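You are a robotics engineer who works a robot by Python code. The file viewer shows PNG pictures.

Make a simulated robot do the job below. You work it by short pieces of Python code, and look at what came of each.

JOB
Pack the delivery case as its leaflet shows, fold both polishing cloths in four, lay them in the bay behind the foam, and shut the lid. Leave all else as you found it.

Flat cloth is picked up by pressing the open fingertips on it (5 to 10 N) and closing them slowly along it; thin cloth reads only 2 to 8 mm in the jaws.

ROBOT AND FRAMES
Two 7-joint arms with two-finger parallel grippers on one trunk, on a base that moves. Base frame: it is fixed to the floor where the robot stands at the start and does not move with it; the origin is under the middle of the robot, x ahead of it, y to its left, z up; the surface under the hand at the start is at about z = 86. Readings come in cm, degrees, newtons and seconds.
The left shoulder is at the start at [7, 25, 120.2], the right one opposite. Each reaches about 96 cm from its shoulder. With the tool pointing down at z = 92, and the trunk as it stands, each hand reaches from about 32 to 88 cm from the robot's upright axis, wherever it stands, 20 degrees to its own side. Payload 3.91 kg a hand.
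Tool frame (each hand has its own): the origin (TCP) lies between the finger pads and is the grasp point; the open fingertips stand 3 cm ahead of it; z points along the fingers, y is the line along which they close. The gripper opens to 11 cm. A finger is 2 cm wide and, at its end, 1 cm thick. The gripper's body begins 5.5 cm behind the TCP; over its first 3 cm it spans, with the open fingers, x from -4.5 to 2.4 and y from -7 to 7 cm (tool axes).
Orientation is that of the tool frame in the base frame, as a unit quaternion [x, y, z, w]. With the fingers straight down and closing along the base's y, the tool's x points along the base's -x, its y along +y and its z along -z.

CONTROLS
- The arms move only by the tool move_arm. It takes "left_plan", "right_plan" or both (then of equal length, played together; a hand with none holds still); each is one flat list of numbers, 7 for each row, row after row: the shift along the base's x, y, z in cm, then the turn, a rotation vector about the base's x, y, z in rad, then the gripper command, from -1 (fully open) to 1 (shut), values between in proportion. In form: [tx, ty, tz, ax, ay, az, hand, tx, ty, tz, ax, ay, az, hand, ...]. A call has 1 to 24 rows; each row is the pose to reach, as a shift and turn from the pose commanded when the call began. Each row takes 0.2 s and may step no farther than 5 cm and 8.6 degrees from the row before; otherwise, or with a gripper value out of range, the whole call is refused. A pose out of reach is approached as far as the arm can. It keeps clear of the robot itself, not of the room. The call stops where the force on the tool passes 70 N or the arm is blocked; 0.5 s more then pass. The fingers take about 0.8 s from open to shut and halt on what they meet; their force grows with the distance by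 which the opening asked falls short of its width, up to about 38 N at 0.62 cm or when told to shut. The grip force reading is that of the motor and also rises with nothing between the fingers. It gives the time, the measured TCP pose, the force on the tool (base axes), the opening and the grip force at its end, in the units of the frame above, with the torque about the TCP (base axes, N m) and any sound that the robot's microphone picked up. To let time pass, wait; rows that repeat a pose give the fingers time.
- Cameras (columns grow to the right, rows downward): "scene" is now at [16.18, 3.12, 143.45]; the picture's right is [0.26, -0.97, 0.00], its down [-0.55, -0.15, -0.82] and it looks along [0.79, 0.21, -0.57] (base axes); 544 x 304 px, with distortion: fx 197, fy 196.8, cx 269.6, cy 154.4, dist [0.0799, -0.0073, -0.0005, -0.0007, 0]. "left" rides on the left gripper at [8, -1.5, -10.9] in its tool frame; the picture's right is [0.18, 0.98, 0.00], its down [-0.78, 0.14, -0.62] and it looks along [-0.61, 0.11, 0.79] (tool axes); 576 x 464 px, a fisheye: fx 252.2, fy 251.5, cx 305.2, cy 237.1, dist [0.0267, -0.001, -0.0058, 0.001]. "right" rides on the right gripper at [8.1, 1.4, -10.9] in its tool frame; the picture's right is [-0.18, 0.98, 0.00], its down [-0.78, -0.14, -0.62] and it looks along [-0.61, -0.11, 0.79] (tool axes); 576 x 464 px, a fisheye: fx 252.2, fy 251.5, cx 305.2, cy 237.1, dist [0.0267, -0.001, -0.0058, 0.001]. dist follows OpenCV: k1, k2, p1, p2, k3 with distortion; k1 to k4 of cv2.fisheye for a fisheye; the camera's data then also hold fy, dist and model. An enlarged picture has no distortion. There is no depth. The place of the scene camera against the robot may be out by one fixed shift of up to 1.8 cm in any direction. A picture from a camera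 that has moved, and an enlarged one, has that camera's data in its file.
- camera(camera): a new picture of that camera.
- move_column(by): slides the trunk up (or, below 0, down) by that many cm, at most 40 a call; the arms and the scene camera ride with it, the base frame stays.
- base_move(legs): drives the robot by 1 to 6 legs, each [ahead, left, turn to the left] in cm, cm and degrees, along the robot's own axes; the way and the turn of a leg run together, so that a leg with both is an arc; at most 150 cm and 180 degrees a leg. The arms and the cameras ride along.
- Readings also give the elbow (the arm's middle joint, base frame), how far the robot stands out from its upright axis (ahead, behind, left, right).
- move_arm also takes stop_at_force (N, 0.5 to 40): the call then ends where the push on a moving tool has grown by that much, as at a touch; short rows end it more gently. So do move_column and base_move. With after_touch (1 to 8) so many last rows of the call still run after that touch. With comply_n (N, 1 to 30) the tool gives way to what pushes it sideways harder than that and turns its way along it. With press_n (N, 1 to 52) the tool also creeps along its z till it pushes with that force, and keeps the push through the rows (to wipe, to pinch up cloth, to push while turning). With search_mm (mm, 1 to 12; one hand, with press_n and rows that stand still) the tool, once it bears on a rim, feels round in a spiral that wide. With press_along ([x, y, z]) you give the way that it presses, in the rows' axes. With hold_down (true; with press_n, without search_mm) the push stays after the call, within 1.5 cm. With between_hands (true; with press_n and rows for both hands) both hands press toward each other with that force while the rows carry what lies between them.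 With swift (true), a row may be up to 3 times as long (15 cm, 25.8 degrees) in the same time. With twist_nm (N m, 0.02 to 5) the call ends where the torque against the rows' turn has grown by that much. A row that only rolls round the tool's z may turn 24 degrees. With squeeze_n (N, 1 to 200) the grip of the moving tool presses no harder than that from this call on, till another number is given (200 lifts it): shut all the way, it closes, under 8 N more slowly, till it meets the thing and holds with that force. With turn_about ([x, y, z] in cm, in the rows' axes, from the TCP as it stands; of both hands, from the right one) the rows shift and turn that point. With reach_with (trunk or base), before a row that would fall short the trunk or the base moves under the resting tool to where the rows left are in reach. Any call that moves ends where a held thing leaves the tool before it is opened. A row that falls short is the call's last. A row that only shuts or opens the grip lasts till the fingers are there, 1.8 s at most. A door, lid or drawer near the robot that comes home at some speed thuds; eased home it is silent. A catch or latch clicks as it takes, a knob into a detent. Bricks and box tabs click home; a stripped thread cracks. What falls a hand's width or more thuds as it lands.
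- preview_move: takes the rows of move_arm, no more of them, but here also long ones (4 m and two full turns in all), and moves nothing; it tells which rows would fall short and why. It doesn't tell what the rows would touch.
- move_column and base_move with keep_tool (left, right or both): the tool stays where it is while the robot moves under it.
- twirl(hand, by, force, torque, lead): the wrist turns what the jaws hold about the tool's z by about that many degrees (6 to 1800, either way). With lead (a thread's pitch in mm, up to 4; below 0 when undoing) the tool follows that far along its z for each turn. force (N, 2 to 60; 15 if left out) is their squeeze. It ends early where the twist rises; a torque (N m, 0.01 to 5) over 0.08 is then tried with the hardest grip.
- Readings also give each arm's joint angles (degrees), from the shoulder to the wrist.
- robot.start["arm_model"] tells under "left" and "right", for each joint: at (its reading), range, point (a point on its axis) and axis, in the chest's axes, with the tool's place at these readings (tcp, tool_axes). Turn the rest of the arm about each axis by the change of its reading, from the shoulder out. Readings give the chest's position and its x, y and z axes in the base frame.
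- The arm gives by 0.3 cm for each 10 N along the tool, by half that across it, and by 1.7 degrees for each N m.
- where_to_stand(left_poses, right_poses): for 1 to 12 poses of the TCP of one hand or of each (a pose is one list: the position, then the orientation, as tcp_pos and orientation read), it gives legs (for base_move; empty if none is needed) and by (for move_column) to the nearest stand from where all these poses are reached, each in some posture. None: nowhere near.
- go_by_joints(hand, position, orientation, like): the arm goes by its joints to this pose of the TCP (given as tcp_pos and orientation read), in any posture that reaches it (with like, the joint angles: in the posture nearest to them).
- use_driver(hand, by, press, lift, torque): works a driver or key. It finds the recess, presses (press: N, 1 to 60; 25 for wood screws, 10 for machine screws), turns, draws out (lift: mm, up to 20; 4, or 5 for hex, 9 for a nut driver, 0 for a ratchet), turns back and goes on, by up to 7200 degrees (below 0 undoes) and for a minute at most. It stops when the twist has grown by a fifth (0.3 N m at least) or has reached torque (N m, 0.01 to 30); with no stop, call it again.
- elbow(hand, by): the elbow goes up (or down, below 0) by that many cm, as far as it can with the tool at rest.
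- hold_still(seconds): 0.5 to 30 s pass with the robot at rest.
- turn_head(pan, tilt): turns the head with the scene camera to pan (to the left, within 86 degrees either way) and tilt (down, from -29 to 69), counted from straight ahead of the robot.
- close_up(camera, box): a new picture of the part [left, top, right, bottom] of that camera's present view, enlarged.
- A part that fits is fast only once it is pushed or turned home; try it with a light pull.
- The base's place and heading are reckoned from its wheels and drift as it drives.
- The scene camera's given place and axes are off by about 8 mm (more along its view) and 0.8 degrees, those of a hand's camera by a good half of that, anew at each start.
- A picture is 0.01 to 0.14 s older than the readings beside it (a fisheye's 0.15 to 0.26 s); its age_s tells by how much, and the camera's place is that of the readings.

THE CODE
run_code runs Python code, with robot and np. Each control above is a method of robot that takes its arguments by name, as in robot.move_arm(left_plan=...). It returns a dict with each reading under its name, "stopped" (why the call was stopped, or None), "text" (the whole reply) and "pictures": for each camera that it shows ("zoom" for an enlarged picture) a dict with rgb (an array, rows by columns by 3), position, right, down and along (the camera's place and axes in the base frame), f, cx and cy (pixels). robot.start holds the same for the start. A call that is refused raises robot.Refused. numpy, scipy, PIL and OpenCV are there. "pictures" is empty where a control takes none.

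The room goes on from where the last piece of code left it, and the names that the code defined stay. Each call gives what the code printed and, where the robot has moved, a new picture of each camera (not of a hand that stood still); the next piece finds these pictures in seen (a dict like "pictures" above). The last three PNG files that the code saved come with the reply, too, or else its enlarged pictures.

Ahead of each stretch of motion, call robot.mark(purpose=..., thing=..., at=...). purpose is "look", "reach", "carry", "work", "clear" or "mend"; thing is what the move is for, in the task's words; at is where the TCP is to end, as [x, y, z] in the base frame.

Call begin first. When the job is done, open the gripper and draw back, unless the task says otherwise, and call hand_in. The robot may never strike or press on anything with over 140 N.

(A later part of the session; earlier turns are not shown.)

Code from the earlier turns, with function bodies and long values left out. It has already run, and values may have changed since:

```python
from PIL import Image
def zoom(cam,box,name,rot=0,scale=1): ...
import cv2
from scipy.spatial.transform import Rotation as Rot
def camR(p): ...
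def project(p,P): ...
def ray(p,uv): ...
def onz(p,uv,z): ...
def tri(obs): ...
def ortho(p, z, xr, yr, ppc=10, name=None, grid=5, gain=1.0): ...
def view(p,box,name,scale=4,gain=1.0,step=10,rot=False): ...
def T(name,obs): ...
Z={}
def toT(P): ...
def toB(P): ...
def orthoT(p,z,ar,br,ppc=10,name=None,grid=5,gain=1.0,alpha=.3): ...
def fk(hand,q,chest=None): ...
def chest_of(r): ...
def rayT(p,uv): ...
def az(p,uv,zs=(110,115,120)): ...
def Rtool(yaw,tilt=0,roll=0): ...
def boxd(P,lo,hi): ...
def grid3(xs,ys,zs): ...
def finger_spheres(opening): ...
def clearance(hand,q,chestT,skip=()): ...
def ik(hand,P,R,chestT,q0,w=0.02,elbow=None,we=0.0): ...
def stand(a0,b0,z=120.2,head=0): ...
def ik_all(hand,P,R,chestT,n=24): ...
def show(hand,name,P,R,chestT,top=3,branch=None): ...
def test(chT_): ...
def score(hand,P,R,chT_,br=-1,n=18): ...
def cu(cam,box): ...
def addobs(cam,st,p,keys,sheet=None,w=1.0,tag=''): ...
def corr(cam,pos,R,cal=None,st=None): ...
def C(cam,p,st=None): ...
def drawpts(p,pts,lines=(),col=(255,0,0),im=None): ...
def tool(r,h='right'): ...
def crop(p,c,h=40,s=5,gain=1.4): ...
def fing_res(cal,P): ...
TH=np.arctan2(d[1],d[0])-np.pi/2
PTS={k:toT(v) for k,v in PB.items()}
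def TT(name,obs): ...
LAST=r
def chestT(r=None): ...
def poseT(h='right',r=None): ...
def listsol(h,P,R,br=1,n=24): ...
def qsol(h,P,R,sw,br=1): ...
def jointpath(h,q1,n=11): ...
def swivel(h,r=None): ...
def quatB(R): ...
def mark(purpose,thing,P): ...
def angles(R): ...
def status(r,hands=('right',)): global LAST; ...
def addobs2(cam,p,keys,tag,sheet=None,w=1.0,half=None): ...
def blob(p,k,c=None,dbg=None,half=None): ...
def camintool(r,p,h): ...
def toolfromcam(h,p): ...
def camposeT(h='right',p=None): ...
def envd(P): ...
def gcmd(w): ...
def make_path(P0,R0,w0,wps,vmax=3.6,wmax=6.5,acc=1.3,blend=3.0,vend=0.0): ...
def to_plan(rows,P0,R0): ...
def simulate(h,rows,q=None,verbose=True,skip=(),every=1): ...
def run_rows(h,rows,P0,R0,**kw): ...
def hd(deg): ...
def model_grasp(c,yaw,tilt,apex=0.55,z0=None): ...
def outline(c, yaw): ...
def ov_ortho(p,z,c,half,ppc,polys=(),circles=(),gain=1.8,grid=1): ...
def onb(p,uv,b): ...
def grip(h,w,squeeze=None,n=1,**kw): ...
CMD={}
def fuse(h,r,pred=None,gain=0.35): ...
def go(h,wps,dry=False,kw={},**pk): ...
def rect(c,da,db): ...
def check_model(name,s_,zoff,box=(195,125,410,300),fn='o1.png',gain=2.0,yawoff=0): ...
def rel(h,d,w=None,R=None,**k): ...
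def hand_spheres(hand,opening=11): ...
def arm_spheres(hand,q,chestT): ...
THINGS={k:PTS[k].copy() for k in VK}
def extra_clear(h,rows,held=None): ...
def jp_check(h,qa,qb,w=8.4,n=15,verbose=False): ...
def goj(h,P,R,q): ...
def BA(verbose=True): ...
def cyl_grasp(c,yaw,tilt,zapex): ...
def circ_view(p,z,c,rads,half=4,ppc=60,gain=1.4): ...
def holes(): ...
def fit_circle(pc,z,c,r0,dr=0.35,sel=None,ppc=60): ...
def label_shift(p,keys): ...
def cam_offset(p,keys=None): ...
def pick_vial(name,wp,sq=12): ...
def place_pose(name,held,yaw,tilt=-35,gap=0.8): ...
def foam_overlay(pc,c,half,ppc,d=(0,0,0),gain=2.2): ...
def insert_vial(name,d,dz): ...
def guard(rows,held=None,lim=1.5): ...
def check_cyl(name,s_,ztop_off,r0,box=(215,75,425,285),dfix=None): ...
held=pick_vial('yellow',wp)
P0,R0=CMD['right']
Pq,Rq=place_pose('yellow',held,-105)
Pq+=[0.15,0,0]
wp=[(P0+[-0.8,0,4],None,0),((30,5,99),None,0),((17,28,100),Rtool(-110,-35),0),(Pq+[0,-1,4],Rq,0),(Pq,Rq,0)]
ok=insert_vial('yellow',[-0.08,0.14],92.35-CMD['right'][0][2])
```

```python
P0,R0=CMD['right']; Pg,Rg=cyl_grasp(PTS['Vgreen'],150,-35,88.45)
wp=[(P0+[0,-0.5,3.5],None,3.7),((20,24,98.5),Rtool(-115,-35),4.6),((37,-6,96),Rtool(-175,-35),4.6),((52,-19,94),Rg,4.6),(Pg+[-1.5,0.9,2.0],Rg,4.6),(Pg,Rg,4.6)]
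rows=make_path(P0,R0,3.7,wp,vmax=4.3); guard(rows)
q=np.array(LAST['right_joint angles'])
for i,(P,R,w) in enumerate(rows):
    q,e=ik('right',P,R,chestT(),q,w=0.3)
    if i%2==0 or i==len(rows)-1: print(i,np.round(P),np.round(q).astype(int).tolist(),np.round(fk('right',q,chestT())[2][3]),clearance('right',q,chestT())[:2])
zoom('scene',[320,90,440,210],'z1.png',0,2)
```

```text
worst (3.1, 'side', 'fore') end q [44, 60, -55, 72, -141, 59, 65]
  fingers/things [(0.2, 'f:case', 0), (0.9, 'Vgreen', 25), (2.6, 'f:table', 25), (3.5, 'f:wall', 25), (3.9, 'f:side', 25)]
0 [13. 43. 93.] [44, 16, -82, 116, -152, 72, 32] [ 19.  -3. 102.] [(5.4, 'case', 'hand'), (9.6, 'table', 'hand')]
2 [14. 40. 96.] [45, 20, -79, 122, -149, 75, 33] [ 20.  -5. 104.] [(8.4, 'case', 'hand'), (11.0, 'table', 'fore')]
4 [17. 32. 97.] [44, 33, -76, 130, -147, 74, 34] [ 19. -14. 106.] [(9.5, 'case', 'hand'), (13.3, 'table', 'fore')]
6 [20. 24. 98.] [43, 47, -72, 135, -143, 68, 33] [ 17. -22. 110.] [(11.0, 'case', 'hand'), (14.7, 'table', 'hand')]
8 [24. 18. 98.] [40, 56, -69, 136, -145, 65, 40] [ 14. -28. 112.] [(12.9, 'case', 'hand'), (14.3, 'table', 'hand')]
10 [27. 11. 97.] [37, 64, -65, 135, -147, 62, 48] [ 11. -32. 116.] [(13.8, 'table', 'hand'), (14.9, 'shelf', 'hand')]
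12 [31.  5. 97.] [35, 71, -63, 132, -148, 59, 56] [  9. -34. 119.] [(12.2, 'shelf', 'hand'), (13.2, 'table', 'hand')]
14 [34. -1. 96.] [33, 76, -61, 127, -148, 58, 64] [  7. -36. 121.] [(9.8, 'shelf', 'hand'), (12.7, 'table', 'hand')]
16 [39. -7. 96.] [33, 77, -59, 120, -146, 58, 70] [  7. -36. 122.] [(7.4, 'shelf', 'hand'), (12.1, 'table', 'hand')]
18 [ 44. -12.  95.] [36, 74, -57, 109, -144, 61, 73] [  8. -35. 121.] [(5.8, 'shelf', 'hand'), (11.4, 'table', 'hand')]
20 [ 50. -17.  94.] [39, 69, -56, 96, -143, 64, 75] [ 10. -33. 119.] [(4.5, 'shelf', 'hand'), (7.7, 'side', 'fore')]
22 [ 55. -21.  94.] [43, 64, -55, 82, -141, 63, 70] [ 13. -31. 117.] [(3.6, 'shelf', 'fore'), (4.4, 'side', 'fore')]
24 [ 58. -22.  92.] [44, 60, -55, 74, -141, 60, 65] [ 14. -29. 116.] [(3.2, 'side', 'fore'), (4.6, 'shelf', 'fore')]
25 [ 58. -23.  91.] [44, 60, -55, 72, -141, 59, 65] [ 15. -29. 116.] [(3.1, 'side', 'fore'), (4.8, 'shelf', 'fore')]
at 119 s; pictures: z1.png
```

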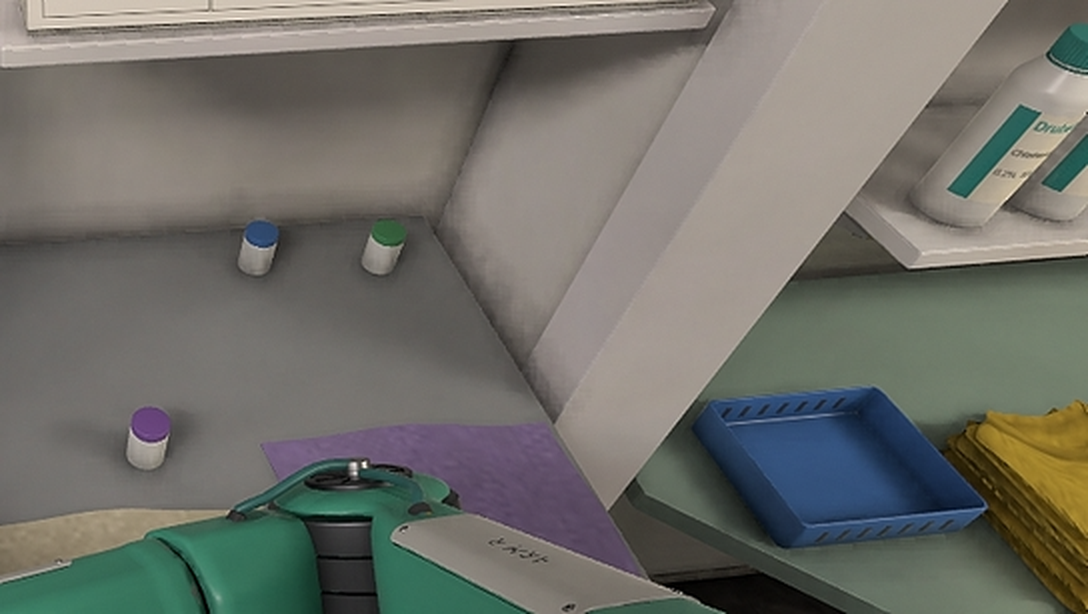

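```python
rows=make_path(P0,R0,3.7,wp,vmax=4.6,wmax=7.5); print(len(rows))
def pick_vial(name,wp,sq=12,**pk):
    mark('reach',name+' vial',wp[-1][0])
    r=go('right',wp,**{**dict(vmax=4.5,wmax=7.5),**pk})
    if r['stopped']: return None
    r=grip('right',0,squeeze=sq)
    p=cu('right',[250,130,380,260]); pc=C('right',p); P,R=camposeT('right',p); y=angles(R)[0]
    c0=PTS['V'+name][:2]; c,r_,n=fit_circle(pc,90.1,c0,1.48)
    s_=float((P[:2]-c)@hd(y)[:2]); lat=float((c-P[:2])@hd(y+90)[:2])
    print('cap',np.round(c,2),'vs map',np.round(c-c0,2),'r',round(r_,3),n,'s',round(s_,2),'lat',round(lat,2),'top-TCP',round(90.1-P[2],2))
    Image.fromarray(np.hstack([cv2.resize(ov_ortho(pc,90.1,c,3,80,circles=[(c,r_,(255,0,255))],gain=1.3),(480,480)),cv2.resize(p['rgb'],(480,480))])).save('o2.png')
    THINGS.pop('V'+name,None)
    return dict(s=s_,top=90.1-CMD['right'][0][2],r=r_,w=r['right_grip_width'])
held=pick_vial('green',wp,vmax=4.6)
```

```text
24
right stop: None P [ 58.1  -22.55  91.43] ang [150.  -35.   -0.2] w 4.63 gf 0.1 F [ 0.4 -0.2 -0.2] q [43, 60, -54, 73, -141, 59, 65] sw 82 el [14.0, -29.0, 115.0] chest z 130.06 [(2.9, 'side', 'fore'), (5.0, 'shelf', 'fore')]
   | right joints allow a turn about the tool's z of: [130.0, -250.0]
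right stop: None P [ 58.1  -22.53  91.47] ang [149.8 -35.1  -0. ] w 2.91 gf 10.4 F [-0.6  0.4 -0.1] q [43, 60, -54, 73, -142, 60, 65] sw 82 el [14.0, -29.0, 115.0] chest z 130.06 [(3.0, 'side', 'fore'), (5.0, 'shelf', 'fore')]
   | right joints allow a turn about the tool's z of: [130.0, -250.0]
cap [ 59.05 -23.07] vs map [ 0.17 -0.02] r 1.487 62 s 1.09 lat 0.03 top-TCP -1.34
at 126 s; pictures: scene, right, o2.png
```

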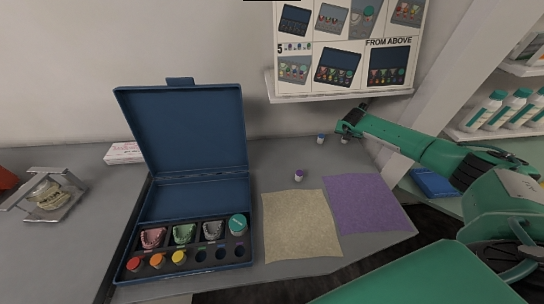

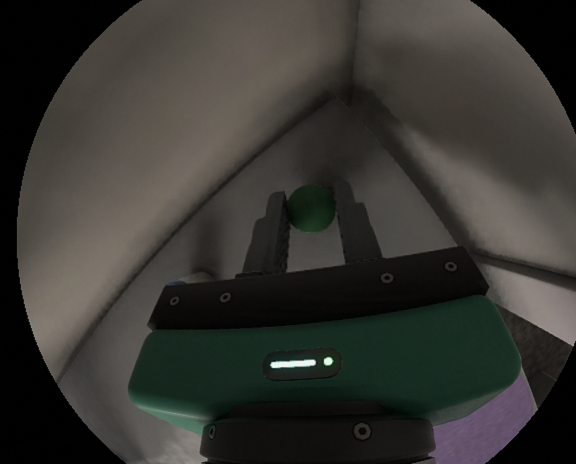

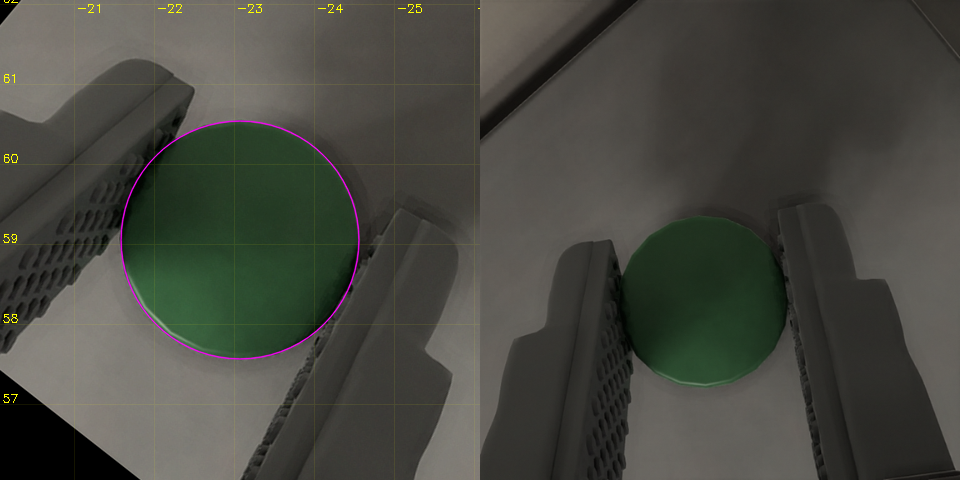

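```python
P0,R0=CMD['right']; Pq,Rq=place_pose('green',held,-108); Pq+=[0.12,0.05,0]
wp=[(P0+[-2,1.2,2.0],None,0),((48,-16.5,94.5),None,0),((33,-4,98),Rtool(-172,-35),0),((16,25,99.5),Rtool(-115,-35),0),(Pq+[0,-1,4],Rq,0),(Pq,Rq,0)]
rows=make_path(P0,R0,0,wp,vmax=4.6,wmax=7.5,acc=1.5); print(len(rows))
if guard(rows,3):
    mark('carry','green vial',Pq+[0,0,-2.1])
    r=go('right',wp,vmax=4.6,wmax=7.5,acc=1.5)
    d,hf=check_cyl('green',held['s'],held['top'],held['r'],box=(215,40,440,285))
```

```text
23
worst (3.2, 'side', 'fore') end q [43, 23, -81, 124, -153, 75, 35]
  fingers/things [(1.4, 'f:case', 22), (3.3, 'f:table', 0), (4.5, 'f:wall', 0), (5.0, 'f:side', 0), (6.6, 'Vblue', 0)]
right stop: None P [13.18 37.68 94.44] ang [-107.9  -34.9   -0. ] w 2.9 gf 11.1 F [-0.5 -0.5 -0.4] q [42, 23, -80, 125, -153, 75, 35] sw 55 el [19.0, -8.0, 102.0] chest z 130.14 [(6.7, 'case', 'hand'), (9.9, 'table', 'fore')]
   | right joints allow a turn about the tool's z of: [170.0, -280.0]
cam TCP [13.19 37.81 94.35] [-108.1  -34.9    0. ] cap [13.56 38.84] r 1.49 n 76 vs grip [ 0.03 -0.01] | case [0.2  0.15 0.02] ['Lred', 'Lorange', 'Lyellow', 'Lpink', 'Llgreen'] | hole [13.6  38.89] SHIFT [0.04 0.05] TCP over foam 6.06
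at 132 s; pictures: scene, right, o1.png
```

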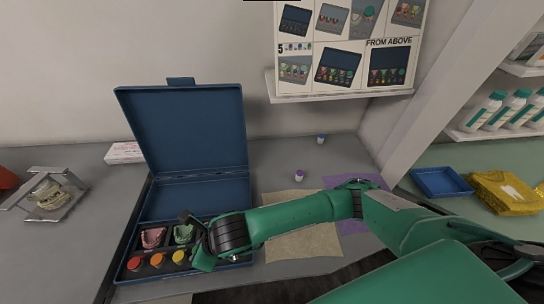

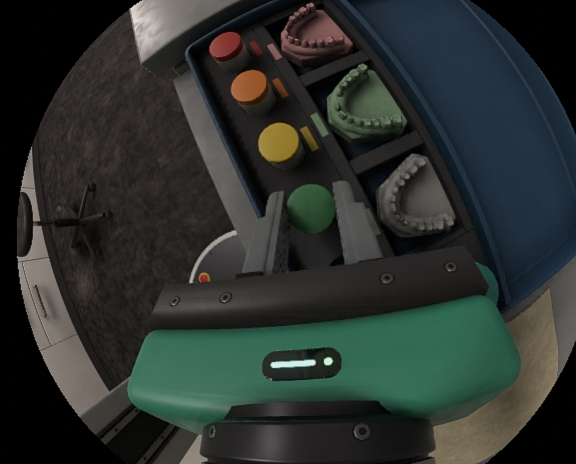

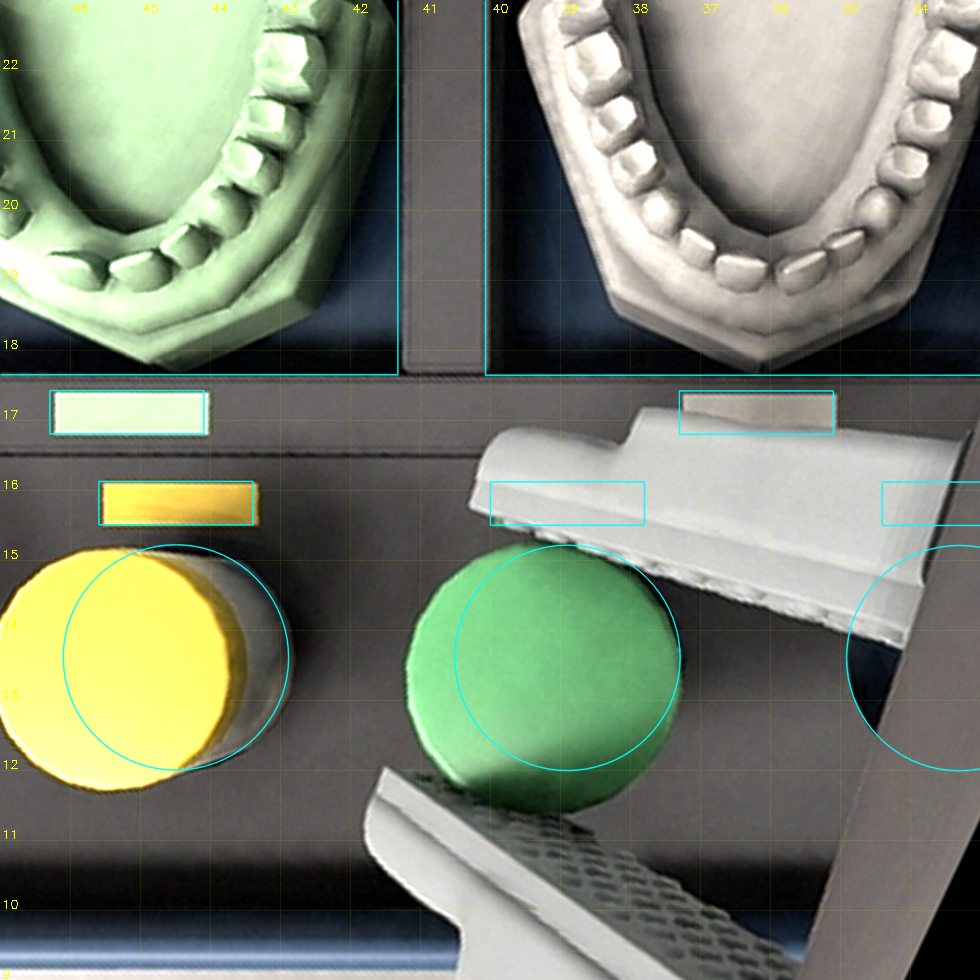

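```python
ok=insert_vial('green',[0.02,0.01],92.35-CMD['right'][0][2])
P0,R0=CMD['right']; Pg,Rg=cyl_grasp(PTS['Vblue'],-170,-35,88.45)
wp=[(P0+[0,-0.5,3.5],None,3.7),((20,22,98.5),Rtool(-120,-35),4.6),((42,-4,96),Rg,4.6),((54,-11,94),Rg,4.6),(Pg+[-1.2,0,2.0],Rg,4.6),(Pg,Rg,4.6)]
rows=make_path(P0,R0,3.7,wp,vmax=4.5,wmax=7.5); print(len(rows)); guard(rows)
```

```text
right stop: None P [13.08 37.65 92.36] ang [-1.079e+02 -3.480e+01  1.000e-01] w 2.9 gf 10.7 F [0.1 0.8 1. ] q [40, 24, -81, 123, -155, 73, 34] sw 55 el [18.0, -8.0, 102.0] chest z 130.14 [(4.6, 'case', 'hand'), (8.8, 'table', 'hand')]
   | right joints allow a turn about the tool's z of: [170.0, -280.0]
right stop: None P [13.1 37.7 92.4] ang [-107.9  -34.7    0. ] w 3.71 gf 0.2 F [ 0.3 -0.  -0.8] q [40, 24, -81, 123, -155, 73, 34] sw 55 el [18.0, -8.0, 102.0] chest z 130.14 [(4.7, 'case', 'hand'), (8.8, 'table', 'hand')]
   | right joints allow a turn about the tool's z of: [170.0, -280.0]
after: cap [0.2 0.1] r at 90.85 1.483 80 top z 90.8
21
worst (3.2, 'wall', 'hand') end q [47, 58, -59, 75, -123, 45, 25]
  fingers/things [(0.2, 'f:case', 0), (0.8, 'Vblue', 19), (2.6, 'f:table', 20), (3.2, 'f:wall', 20), (3.3, 'Vpurple', 12)]
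at 134 s; pictures: scene, right, o1.png
```

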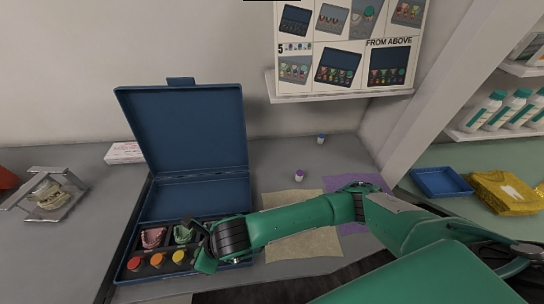

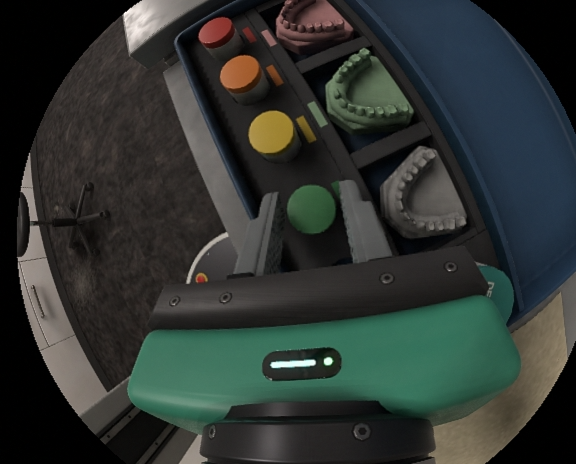

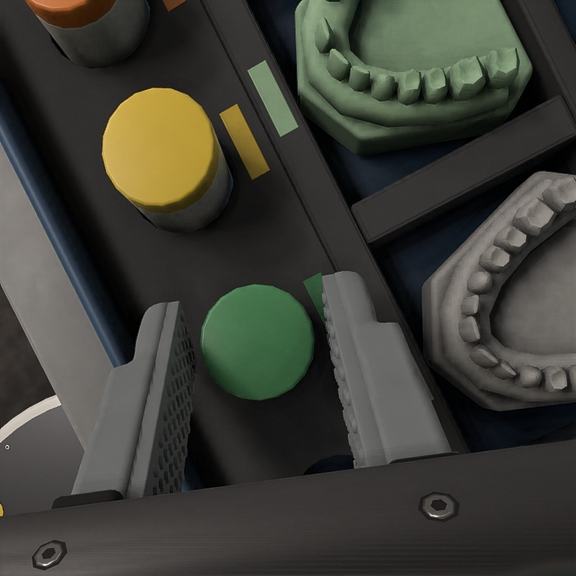

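```python
held=pick_vial('blue',wp)
P0,R0=CMD['right']; Pq,Rq=place_pose('blue',held,-110); Pq+=[0.12,0.05,0]
wp=[(P0+[-2,0.3,2.2],None,0),((47,-8,95.5),None,0),((31,-1,98.5),Rtool(-150,-35),0),((16,22,99.5),Rtool(-115,-35),0),(Pq+[0,-1,4],Rq,0),(Pq,Rq,0)]
rows=make_path(P0,R0,0,wp,vmax=4.5,wmax=7.5,acc=1.4); print(len(rows))
if held and 2.7<held['w']<3.1 and guard(rows,3):
    mark('carry','blue vial',Pq+[0,0,-2.1])
    r=go('right',wp,vmax=4.5,wmax=7.5,acc=1.4)
    d,hf=check_cyl('blue',held['s'],held['top'],held['r'],box=(215,40,440,285))
```

```text
right stop: None P [ 58.83 -11.53  91.48] ang [-1.701e+02 -3.510e+01  1.000e-01] w 4.52 gf 0.2 F [ 1.   0.1 -0.9] q [46, 59, -58, 76, -124, 45, 25] sw 83 el [15.0, -29.0, 116.0] chest z 130.24 [(3.5, 'wall', 'hand'), (4.9, 'shelf', 'fore')]
   | right joints allow a turn about the tool's z of: [190.0, -210.0]
right stop: None P [ 58.86 -11.38  91.56] ang [-170.   -35.     0.2] w 2.9 gf 11.3 F [ 0.  -0.4  0.3] q [46, 59, -58, 76, -124, 45, 25] sw 83 el [15.0, -28.0, 116.0] chest z 130.24 [(3.4, 'wall', 'hand'), (4.8, 'shelf', 'fore')]
   | right joints allow a turn about the tool's z of: [190.0, -210.0]
cap [ 60.12 -11.34] vs map [ 0.11 -0.03] r 1.49 73 s 1.14 lat 0.04 top-TCP -1.43
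20
worst (3.4, 'shelf', 'hand') end q [38, 31, -79, 131, -155, 74, 35]
  fingers/things [(1.4, 'f:case', 19), (3.3, 'f:table', 0), (4.0, 'f:wall', 0), (5.9, 'Vpurple', 6), (15.3, 'f:side', 0)]
right stop: None P [13.16 32.   94.45] ang [-1.101e+02 -3.510e+01  1.000e-01] w 2.9 gf 11.4 F [-0.1  0.3 -0.6] q [38, 32, -78, 132, -155, 74, 35] sw 57 el [17.0, -14.0, 103.0] chest z 130.16 [(6.7, 'case', 'hand'), (10.4, 'table', 'fore')]
   | right joints allow a turn about the tool's z of: [170.0, -270.0]
cam TCP [13.2  32.08 94.51] [-1.10e+02 -3.52e+01  1.00e-01] cap [13.63 33.16] r 1.49 n 76 vs grip [ 0.04 -0.  ] | case [0.13 0.03 0.21] ['Lorange', 'Lyellow', 'Llgreen', 'Lgrey'] | hole [13.53 33.18] SHIFT [-0.1   0.02] TCP over foam 6.03
at 146 s; pictures: scene, right, o2.png, o1.png
```

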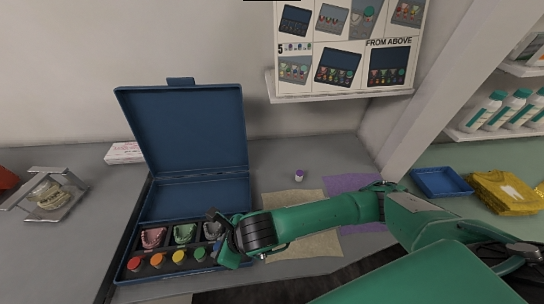

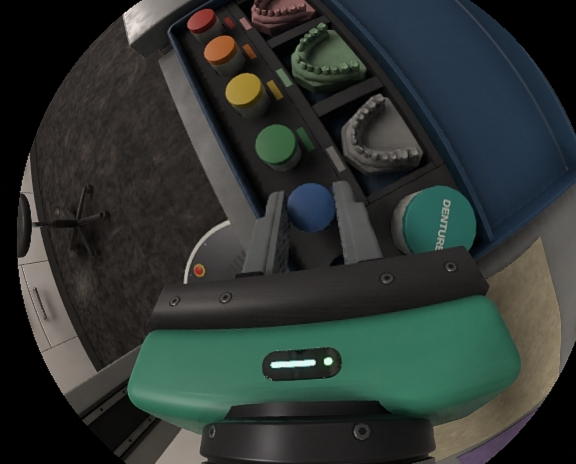

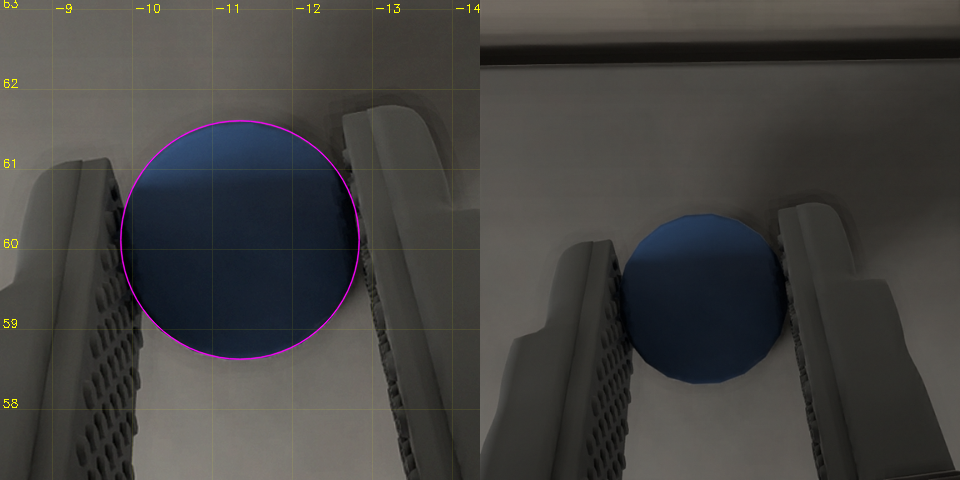

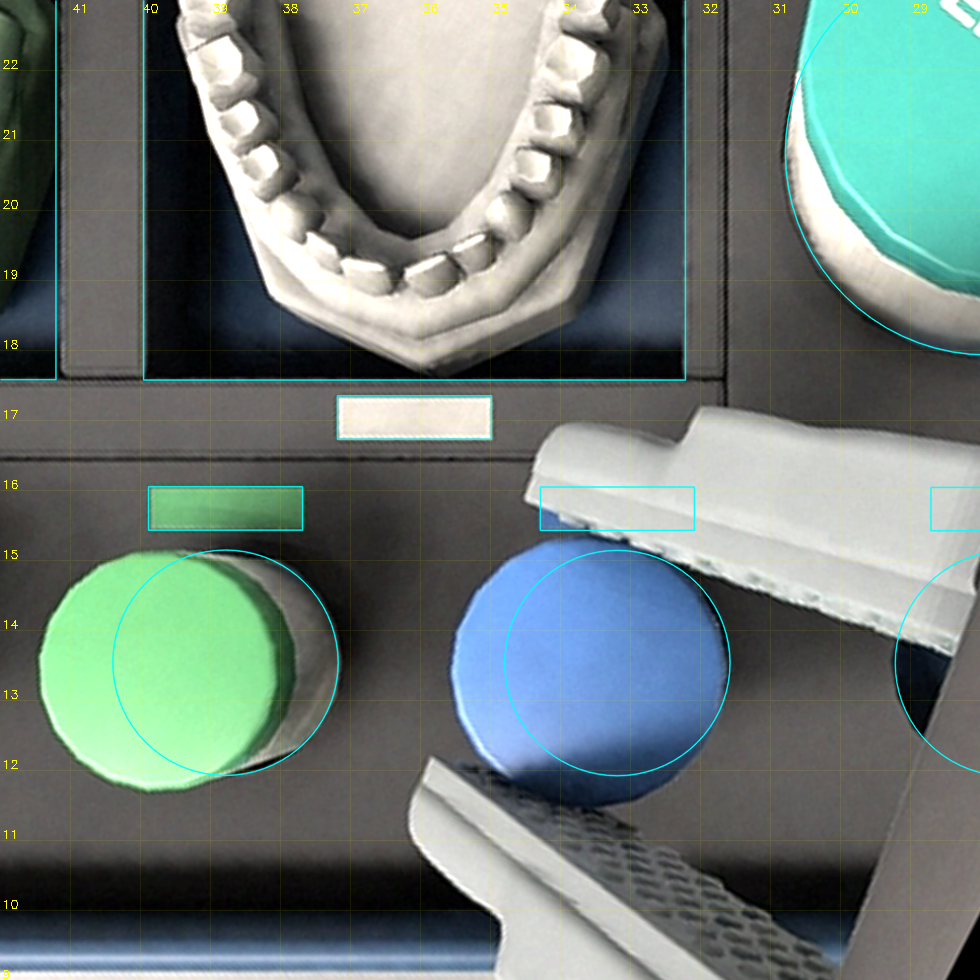

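```python
ok=insert_vial('blue',[-0.1,0.02],92.42-CMD['right'][0][2]); Image.open('o1.png').save('o3.png')
P0,R0=CMD['right']; Pg,Rg=cyl_grasp(PTS['Vpurple'],-130,-35,88.45)
wp=[(P0+[0,-0.5,3.5],None,3.7),((20,20,98),Rtool(-118,-35),4.6),((33,4,96.5),Rg,4.6),(Pg+[-0.7,-0.3,2.8],Rg,4.6),(Pg,Rg,4.6)]
if ok and guard(make_path(P0,R0,3.7,wp,vmax=4.2)):
    held=pick_vial('purple',wp,vmax=4.2)
    P0,R0=CMD['right']; Pq,Rq=place_pose('purple',held,-102); Pq+=[0.08,0.05,0]
    wp=[(P0+[-0.8,0.3,3.5],None,0),((27,10,99),Rtool(-118,-35),0),(Pq+[1,-1.5,4.5],Rq,0),(Pq,Rq,0)]
    rows=make_path(P0,R0,0,wp,vmax=4.2)
    if held and 2.7<held['w']<3.1 and guard(rows,3):
        mark('carry','purple vial',Pq+[0,0,-2.1])
        r=go('right',wp,vmax=4.2)
        d,hf=check_cyl('purple',held['s'],held['top'],held['r'],box=(215,40,440,285))
```

```text
right stop: None P [12.98 32.06 92.44] ang [-110.   -35.2    0. ] w 2.9 gf 10.7 F [-0.1 -0.   0.4] q [36, 32, -80, 130, -157, 72, 34] sw 56 el [16.0, -14.0, 102.0] chest z 130.16 [(4.6, 'case', 'hand'), (8.8, 'table', 'hand')]
   | right joints allow a turn about the tool's z of: [170.0, -260.0]
right stop: None P [12.94 32.09 92.48] ang [-109.9  -35.1    0. ] w 3.72 gf 0.0 F [0.  0.  0.6] q [36, 32, -80, 130, -157, 72, 34] sw 56 el [16.0, -14.0, 102.0] chest z 130.16 [(4.7, 'case', 'hand'), (8.9, 'table', 'hand')]
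   | right joints allow a turn about the tool's z of: [170.0, -260.0]
after: cap [0.06 0.17] r at 90.85 1.502 79 top z 91.0
worst (5.4, 'case', 'hand') end q [40, 69, -68, 110, -120, 38, 9]
  fingers/things [(0.3, 'f:case', 0), (0.8, 'Vpurple', 13), (2.6, 'f:table', 14), (17.2, 'f:lid', 7), (19.6, 'f:shelf', 11)]
right stop: None P [38.56  2.9  91.55] ang [-1.299e+02 -3.490e+01 -1.000e-01] w 4.62 gf 0.2 F [-0.3 -0.5  0.5] q [40, 70, -67, 111, -120, 38, 9] sw 93 el [10.0, -33.0, 119.0] chest z 130.07 [(7.8, 'table', 'hand'), (10.1, 'shelf', 'hand')]
   | right joints allow a turn about the tool's z of: [230.0, -190.0]
right stop: None P [38.48  2.81 91.56] ang [-129.9  -34.8   -0. ] w 2.92 gf 11.1 F [ 1.  -0.9 -0.5] q [40, 70, -67, 111, -120, 38, 9] sw 93 el [10.0, -34.0, 119.0] chest z 130.07 [(7.8, 'table', 'hand'), (10.2, 'shelf', 'hand')]
   | right joints allow a turn about the tool's z of: [230.0, -190.0]
cap [39.13  3.83] vs map [-0.12  0.1 ] r 1.502 70 s 1.1 lat 0.02 top-TCP -1.54
worst (7.2, 'case', 'hand') end q [38, 42, -77, 135, -147, 66, 24]
  fingers/things [(1.4, 'f:case', 13), (3.5, 'f:table', 0), (17.8, 'f:lid', 2), (19.3, 'f:shelf', 2), (23.4, 'f:wall', 0)]
right stop: None P [13.16 26.52 94.51] ang [-101.9  -35.2   -0. ] w 2.91 gf 10.7 F [-0.7  0.   0. ] q [38, 43, -77, 136, -147, 66, 23] sw 64 el [16.0, -21.0, 106.0] chest z 130.19 [(7.5, 'case', 'hand'), (11.0, 'table', 'hand')]
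   | right joints allow a turn about the tool's z of: [210.0, -250.0]
cam TCP [13.16 26.61 94.5 ] [-1.018e+02 -3.500e+01  1.000e-01] cap [13.42 27.68] r 1.49 n 76 vs grip [ 0.03 -0.01] | case [-0.03  0.13  0.15] ['Lyellow', 'Llgreen', 'Lgrey'] | hole [13.37 27.7 ] SHIFT [-0.05  0.02] TCP over foam 6.08
at 158 s; pictures: scene, right, o3.png, o2.png, o1.png
```

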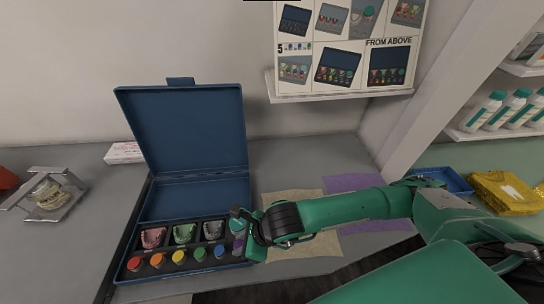

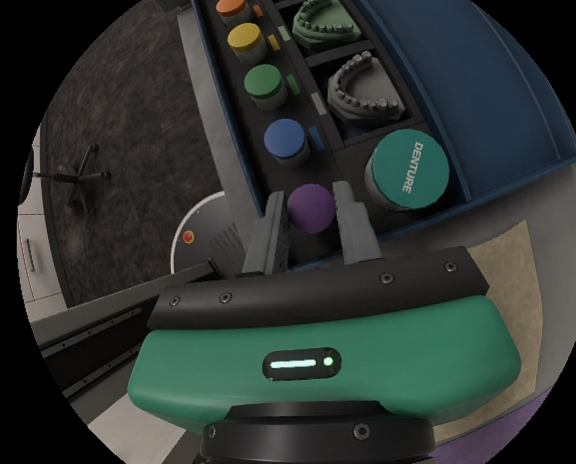

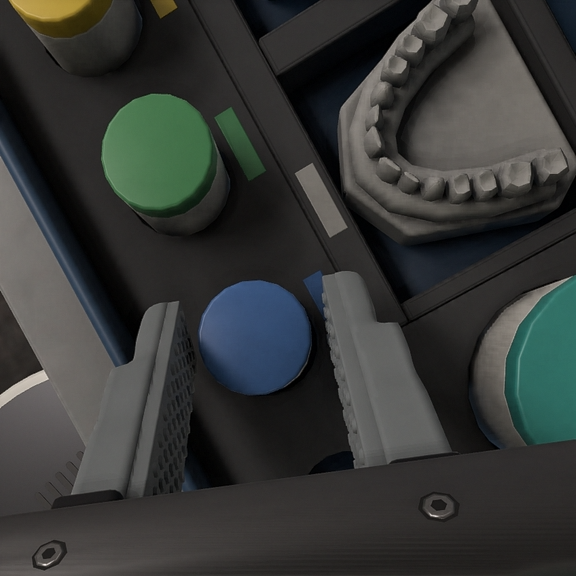

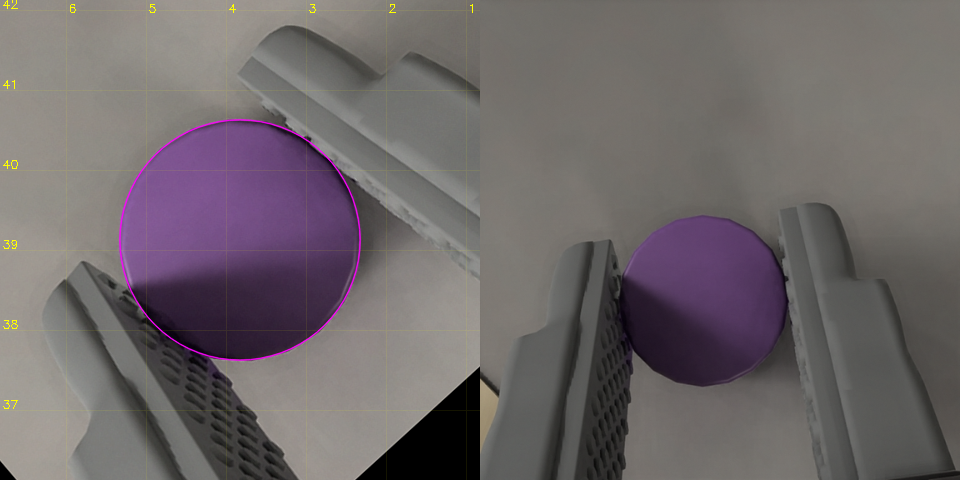

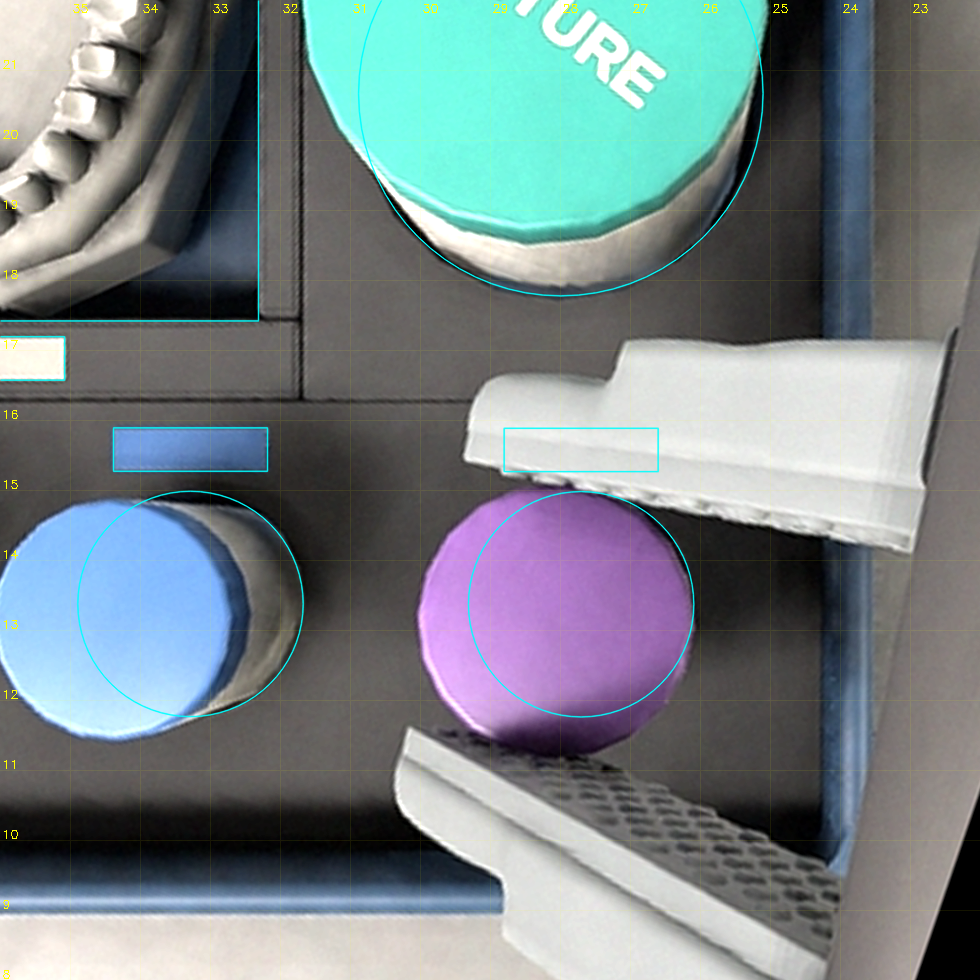

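```python
ok=insert_vial('purple',[-0.05,0.02],92.47-CMD['right'][0][2])
orthoT(C('right',Z['r_cloths'],0),86.1,(2,46),(-34,27),18,'o2.png',grid=2,gain=1.2,alpha=.12)
orthoT(C('scene',Z['s2_cloth']),86.1,(2,46),(-34,27),18,'o3.png',grid=2,gain=1.2,alpha=.12)
```

```text
right stop: None P [13.23 26.42 92.42] ang [-1.019e+02 -3.510e+01  1.000e-01] w 2.91 gf 10.7 F [ 0.3  0.9 -0.5] q [36, 43, -78, 134, -149, 64, 22] sw 64 el [15.0, -21.0, 105.0] chest z 130.19 [(5.7, 'case', 'hand'), (8.9, 'table', 'hand')]
   | right joints allow a turn about the tool's z of: [210.0, -240.0]
right stop: None P [13.2  26.45 92.45] ang [-1.02e+02 -3.49e+01  1.00e-01] w 3.71 gf 0.0 F [0.1 0.4 0.3] q [36, 43, -78, 134, -149, 64, 22] sw 64 el [15.0, -21.0, 105.0] chest z 130.19 [(5.6, 'case', 'hand'), (8.9, 'table', 'hand')]
   | right joints allow a turn about the tool's z of: [210.0, -240.0]
after: cap [0.03 0.11] r at 90.85 1.495 83 top z 90.92
at 160 s; pictures: scene, right, o1.png, o2.png, o3.png
```

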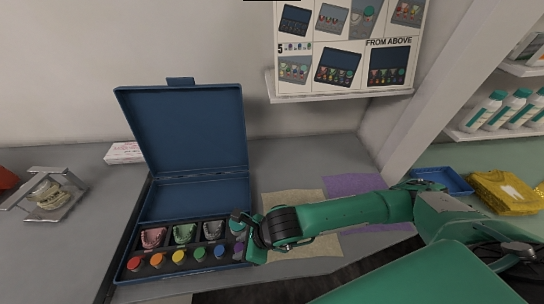

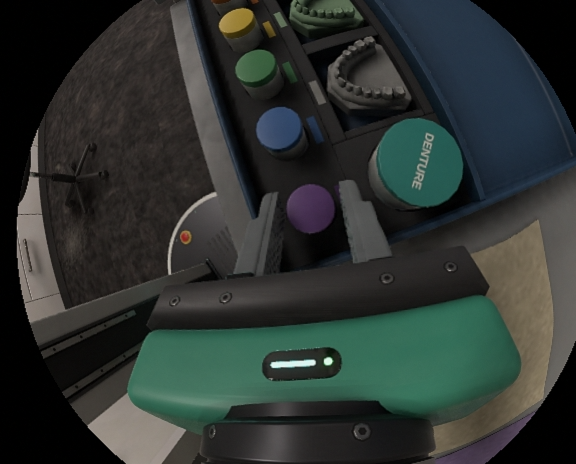

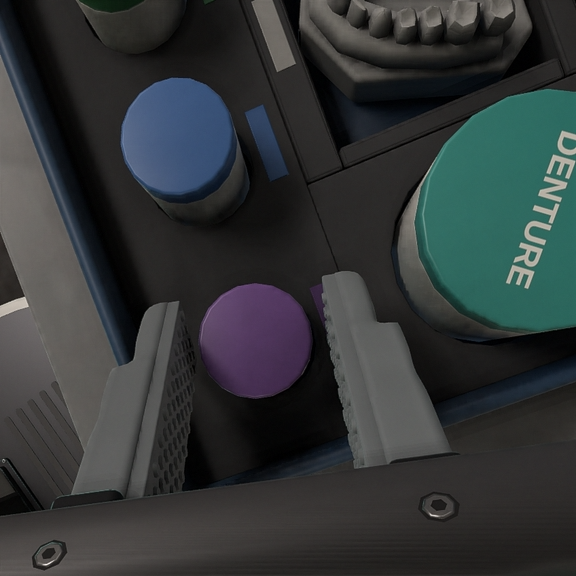

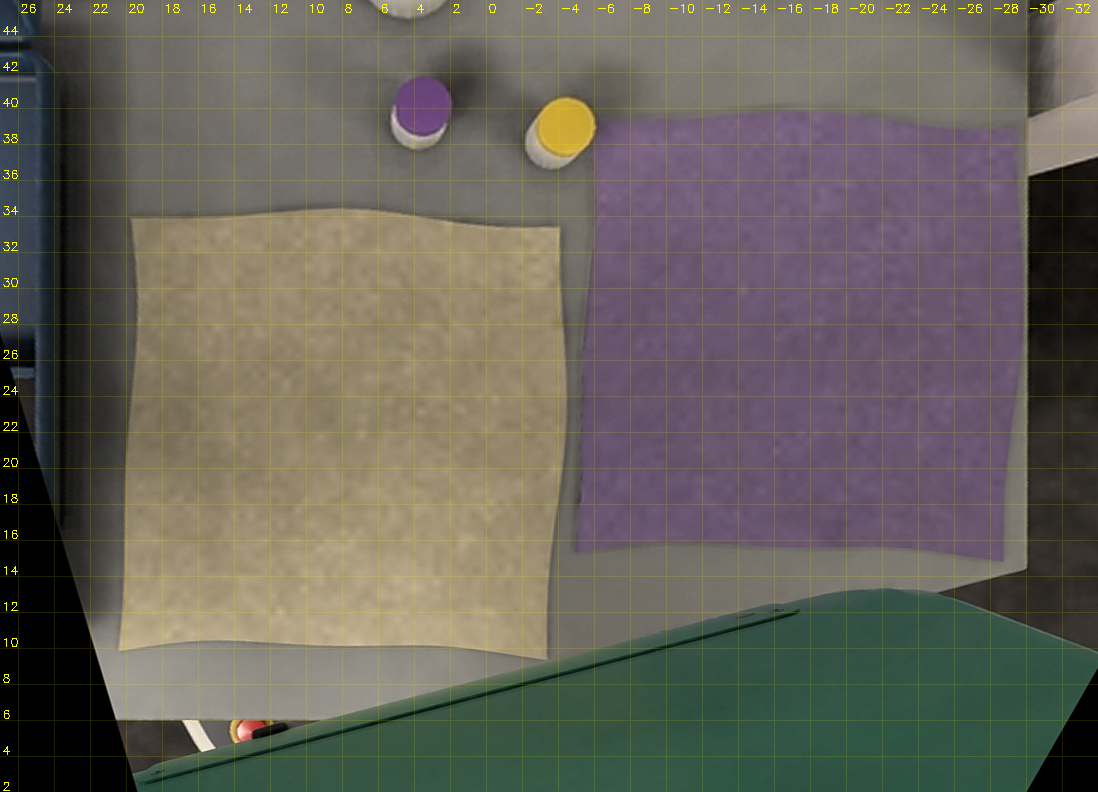

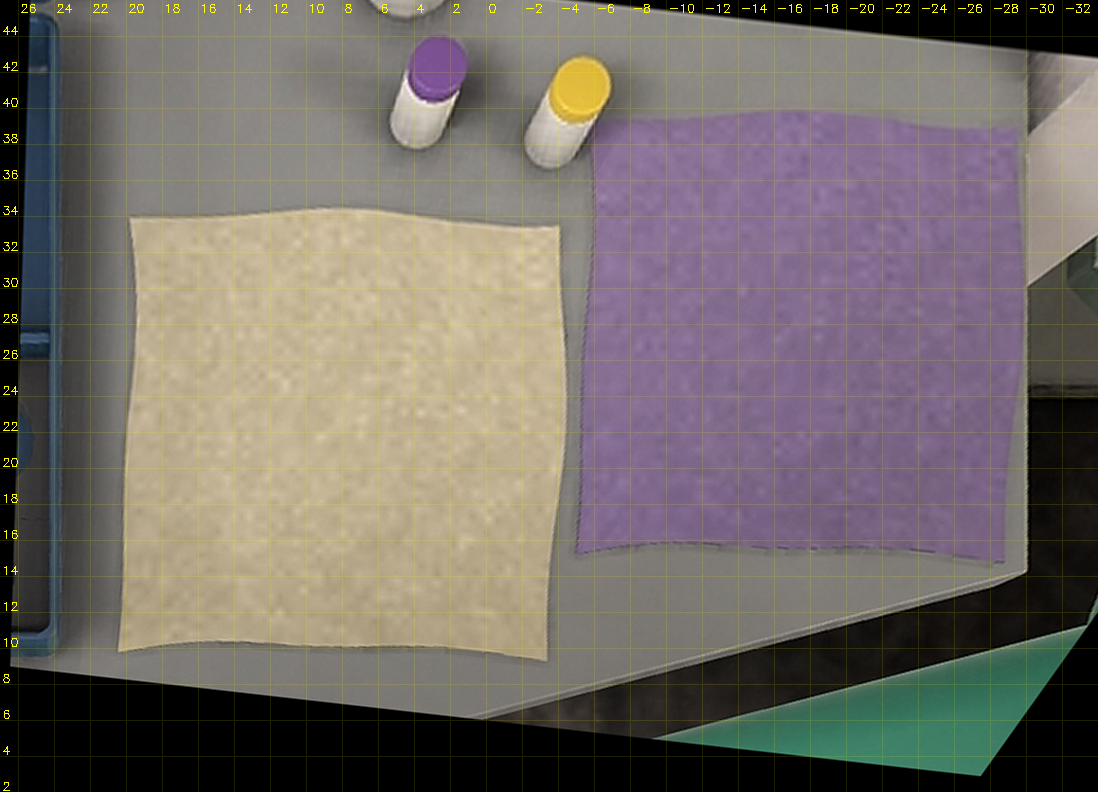

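```python
def Rlean(yaw,dirn,ang):
    """upright tool with this yaw, then leaned so that the wrist goes toward heading dirn by ang"""
    ax=np.cross([0,0,1.],hd(dirn)); return Rot.from_rotvec(ax*np.radians(ang)).as_matrix()@Rtool(yaw,0)
print(np.round(Rlean(-90,180,35),2))
def score2(hand,P,R,chT_,br):
    best=-99,None
    for sw,qq,m in ik_all(hand,P,R,chT_,24):
        if br and np.sign(qq[5])!=br: continue
        cl=[c for c in clearance(hand,qq,chT_) if c[2]!='hand' or c[1]=='self']
        s_=min(m/3,cl[0][0] if cl else 9)
        if s_>best[0]: best=s_,(sw,qq)
    return best
RV=Rtool(-90,0)
posesR=[((21.5,-1.5,89.2),RV),((33,-1.5,102),RV),((19,-1.5,90),Rlean(-90,180,35)),((27,-27,89.2),RV),((27,-27,102),RV)]
posesL=[((21.5,18,89.2),RV),((33,18,102),RV),((19,18,90),Rlean(-90,180,35)),((27,-7.5,89.2),RV),((27,-7.5,102),RV),((24,8,89.5),Rtool(0,0)),((33.5,40,104),Rtool(0,0)),((33.5,55,91),Rlean(0,90,25))]
res=[]
for a0 in (-32,-27,-22):
  for b0 in (-6,0,6):
    for z in (130,140):
        ch=stand(a0,b0,z,0)
        sr=[score2('right',P,R,ch,1)[0] for P,R in posesR]; sl=[score2('left',P,R,ch,-1)[0] for P,R in posesL]
        res.append((round(min(sr+sl),1),a0,b0,z,np.round(sr,1).tolist(),np.round(sl,1).tolist()))
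for x in sorted(res,reverse=True)[:10]: print(x)
```

```text
[[-0.    0.82  0.57]
 [ 1.    0.   -0.  ]
 [-0.    0.57 -0.82]]
(np.float64(5.9), -32, 0, 130, [13.3, 11.8, 5.9, 13.3, 11.7], [13.2, 12.7, 8.0, 9.0, 9.7, 13.3, 12.0, 13.1])
(np.float64(5.4), -27, -6, 130, [11.4, 9.0, 7.0, 13.2, 11.5], [11.1, 12.0, 5.4, 12.5, 12.5, 13.1, 10.8, 12.7])
(np.float64(5.3), -27, 0, 130, [13.2, 9.3, 5.3, 13.2, 11.1], [11.4, 12.3, 5.7, 10.0, 10.4, 13.1, 11.0, 14.6])
(np.float64(4.9), -32, -6, 130, [10.9, 9.6, 7.3, 13.3, 12.0], [13.2, 12.5, 7.6, 11.6, 11.9, 13.2, 11.9, 4.9])
(np.float64(4.4), -27, -6, 140, [11.0, 9.9, 4.4, 15.7, 12.5], [14.6, 12.7, 9.6, 11.7, 12.7, 15.6, 13.6, 5.7])
(np.float64(4.4), -32, 6, 130, [13.3, 13.0, 4.4, 13.4, 11.4], [13.2, 12.9, 8.8, 6.1, 6.9, 13.3, 12.1, 14.2])
(np.float64(4.2), -22, -6, 140, [11.5, 7.2, 4.2, 14.5, 10.8], [12.1, 12.6, 7.8, 12.5, 12.6, 13.9, 13.3, 13.6])
(np.float64(3.7), -22, 0, 130, [9.5, 6.6, 5.0, 11.4, 8.7], [8.8, 11.8, 3.7, 10.1, 10.4, 11.6, 9.9, 15.6])
(np.float64(3.7), -27, 6, 130, [13.2, 10.5, 3.7, 13.2, 10.6], [12.2, 12.6, 6.6, 7.1, 7.6, 13.2, 11.4, 15.2])
(np.float64(3.3), -22, -6, 130, [9.6, 6.0, 6.4, 11.5, 8.8], [8.5, 11.4, 3.3, 13.0, 12.7, 10.5, 9.9, 13.9])
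at 160 s; pictures: none, as the robot has not moved
```

```python
P0,R0=CMD['right']
mark('clear','purple vial',(19,27,100))
r=go('right',[(P0+[0,-0.3,3.5],None,3.7),((21,28,100),Rtool(-85,-10),4.6)])
if not r['stopped']:
    x,y,hh=LAST['robot x, y, heading']; tgt=toB(np.array([-30,-1,0.])); dth=np.degrees(TH)-hh
    dv=Rot.from_euler('z',-(hh+dth/2),degrees=True).apply(tgt-np.array([x,y,0])); print(dv,dth)
    mark('reach','stand before the polishing cloths',(14,-6,100))
    r=robot.base_move(legs=[[float(dv[0]),float(dv[1]),float(dth)]]); print(r['stopped'],r['robot x, y, heading'],toT(np.array([*r['robot x, y, heading'][:2],0])))
    r=robot.turn_head(pan=9,tilt=48)
    status(r,('right','left')); fuse('right',r); fuse('left',r)
```

```text
right stop: None P [21.04 27.89 99.97] ang [-85.2 -10.2  -0.1] w 4.63 gf 0.0 F [-0.3  0.3 -1.2] q [60, 32, -77, 122, -114, 90, 4] sw 71 el [25.0, -12.0, 113.0] chest z 130.15 [(13.6, 'shelf', 'fore'), (14.6, 'case', 'hand')]
   | right joints allow a turn about the tool's z of: [180.0, -180.0]
[-10.45493154 -21.47013108   0.        ] -14.72097778412429
None [-29.39, 7.19, -14.8] [-30.25233258  -0.51436721   0.        ]
right stop: None P [13.6  -5.64 99.96] ang [-99.9 -10.1  -0.2] w 4.63 gf 0.1 F [ 0.6 -0.7  0.6] q [60, 32, -77, 122, -114, 90, 4] sw 71 el [7.0, -45.0, 113.0] chest z 130.18 [(18.9, 'table', 'hand'), (21.5, 'side', 'fore')]
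left stop: None P [ 12.83  50.8  135.58] ang [-0.1 -0.1 -0.1] w 11.01 gf 0.1 F [-0.5  0.2  1.1] q [6, 120, 7, 104, 122, -95, 16] sw 105 el [-24.0, 59.0, 150.0] chest z 130.18 [(36.2, 'self', 'fore'), (39.4, 'lid', 'hand')]
at 166 s; pictures: scene, right, left
```

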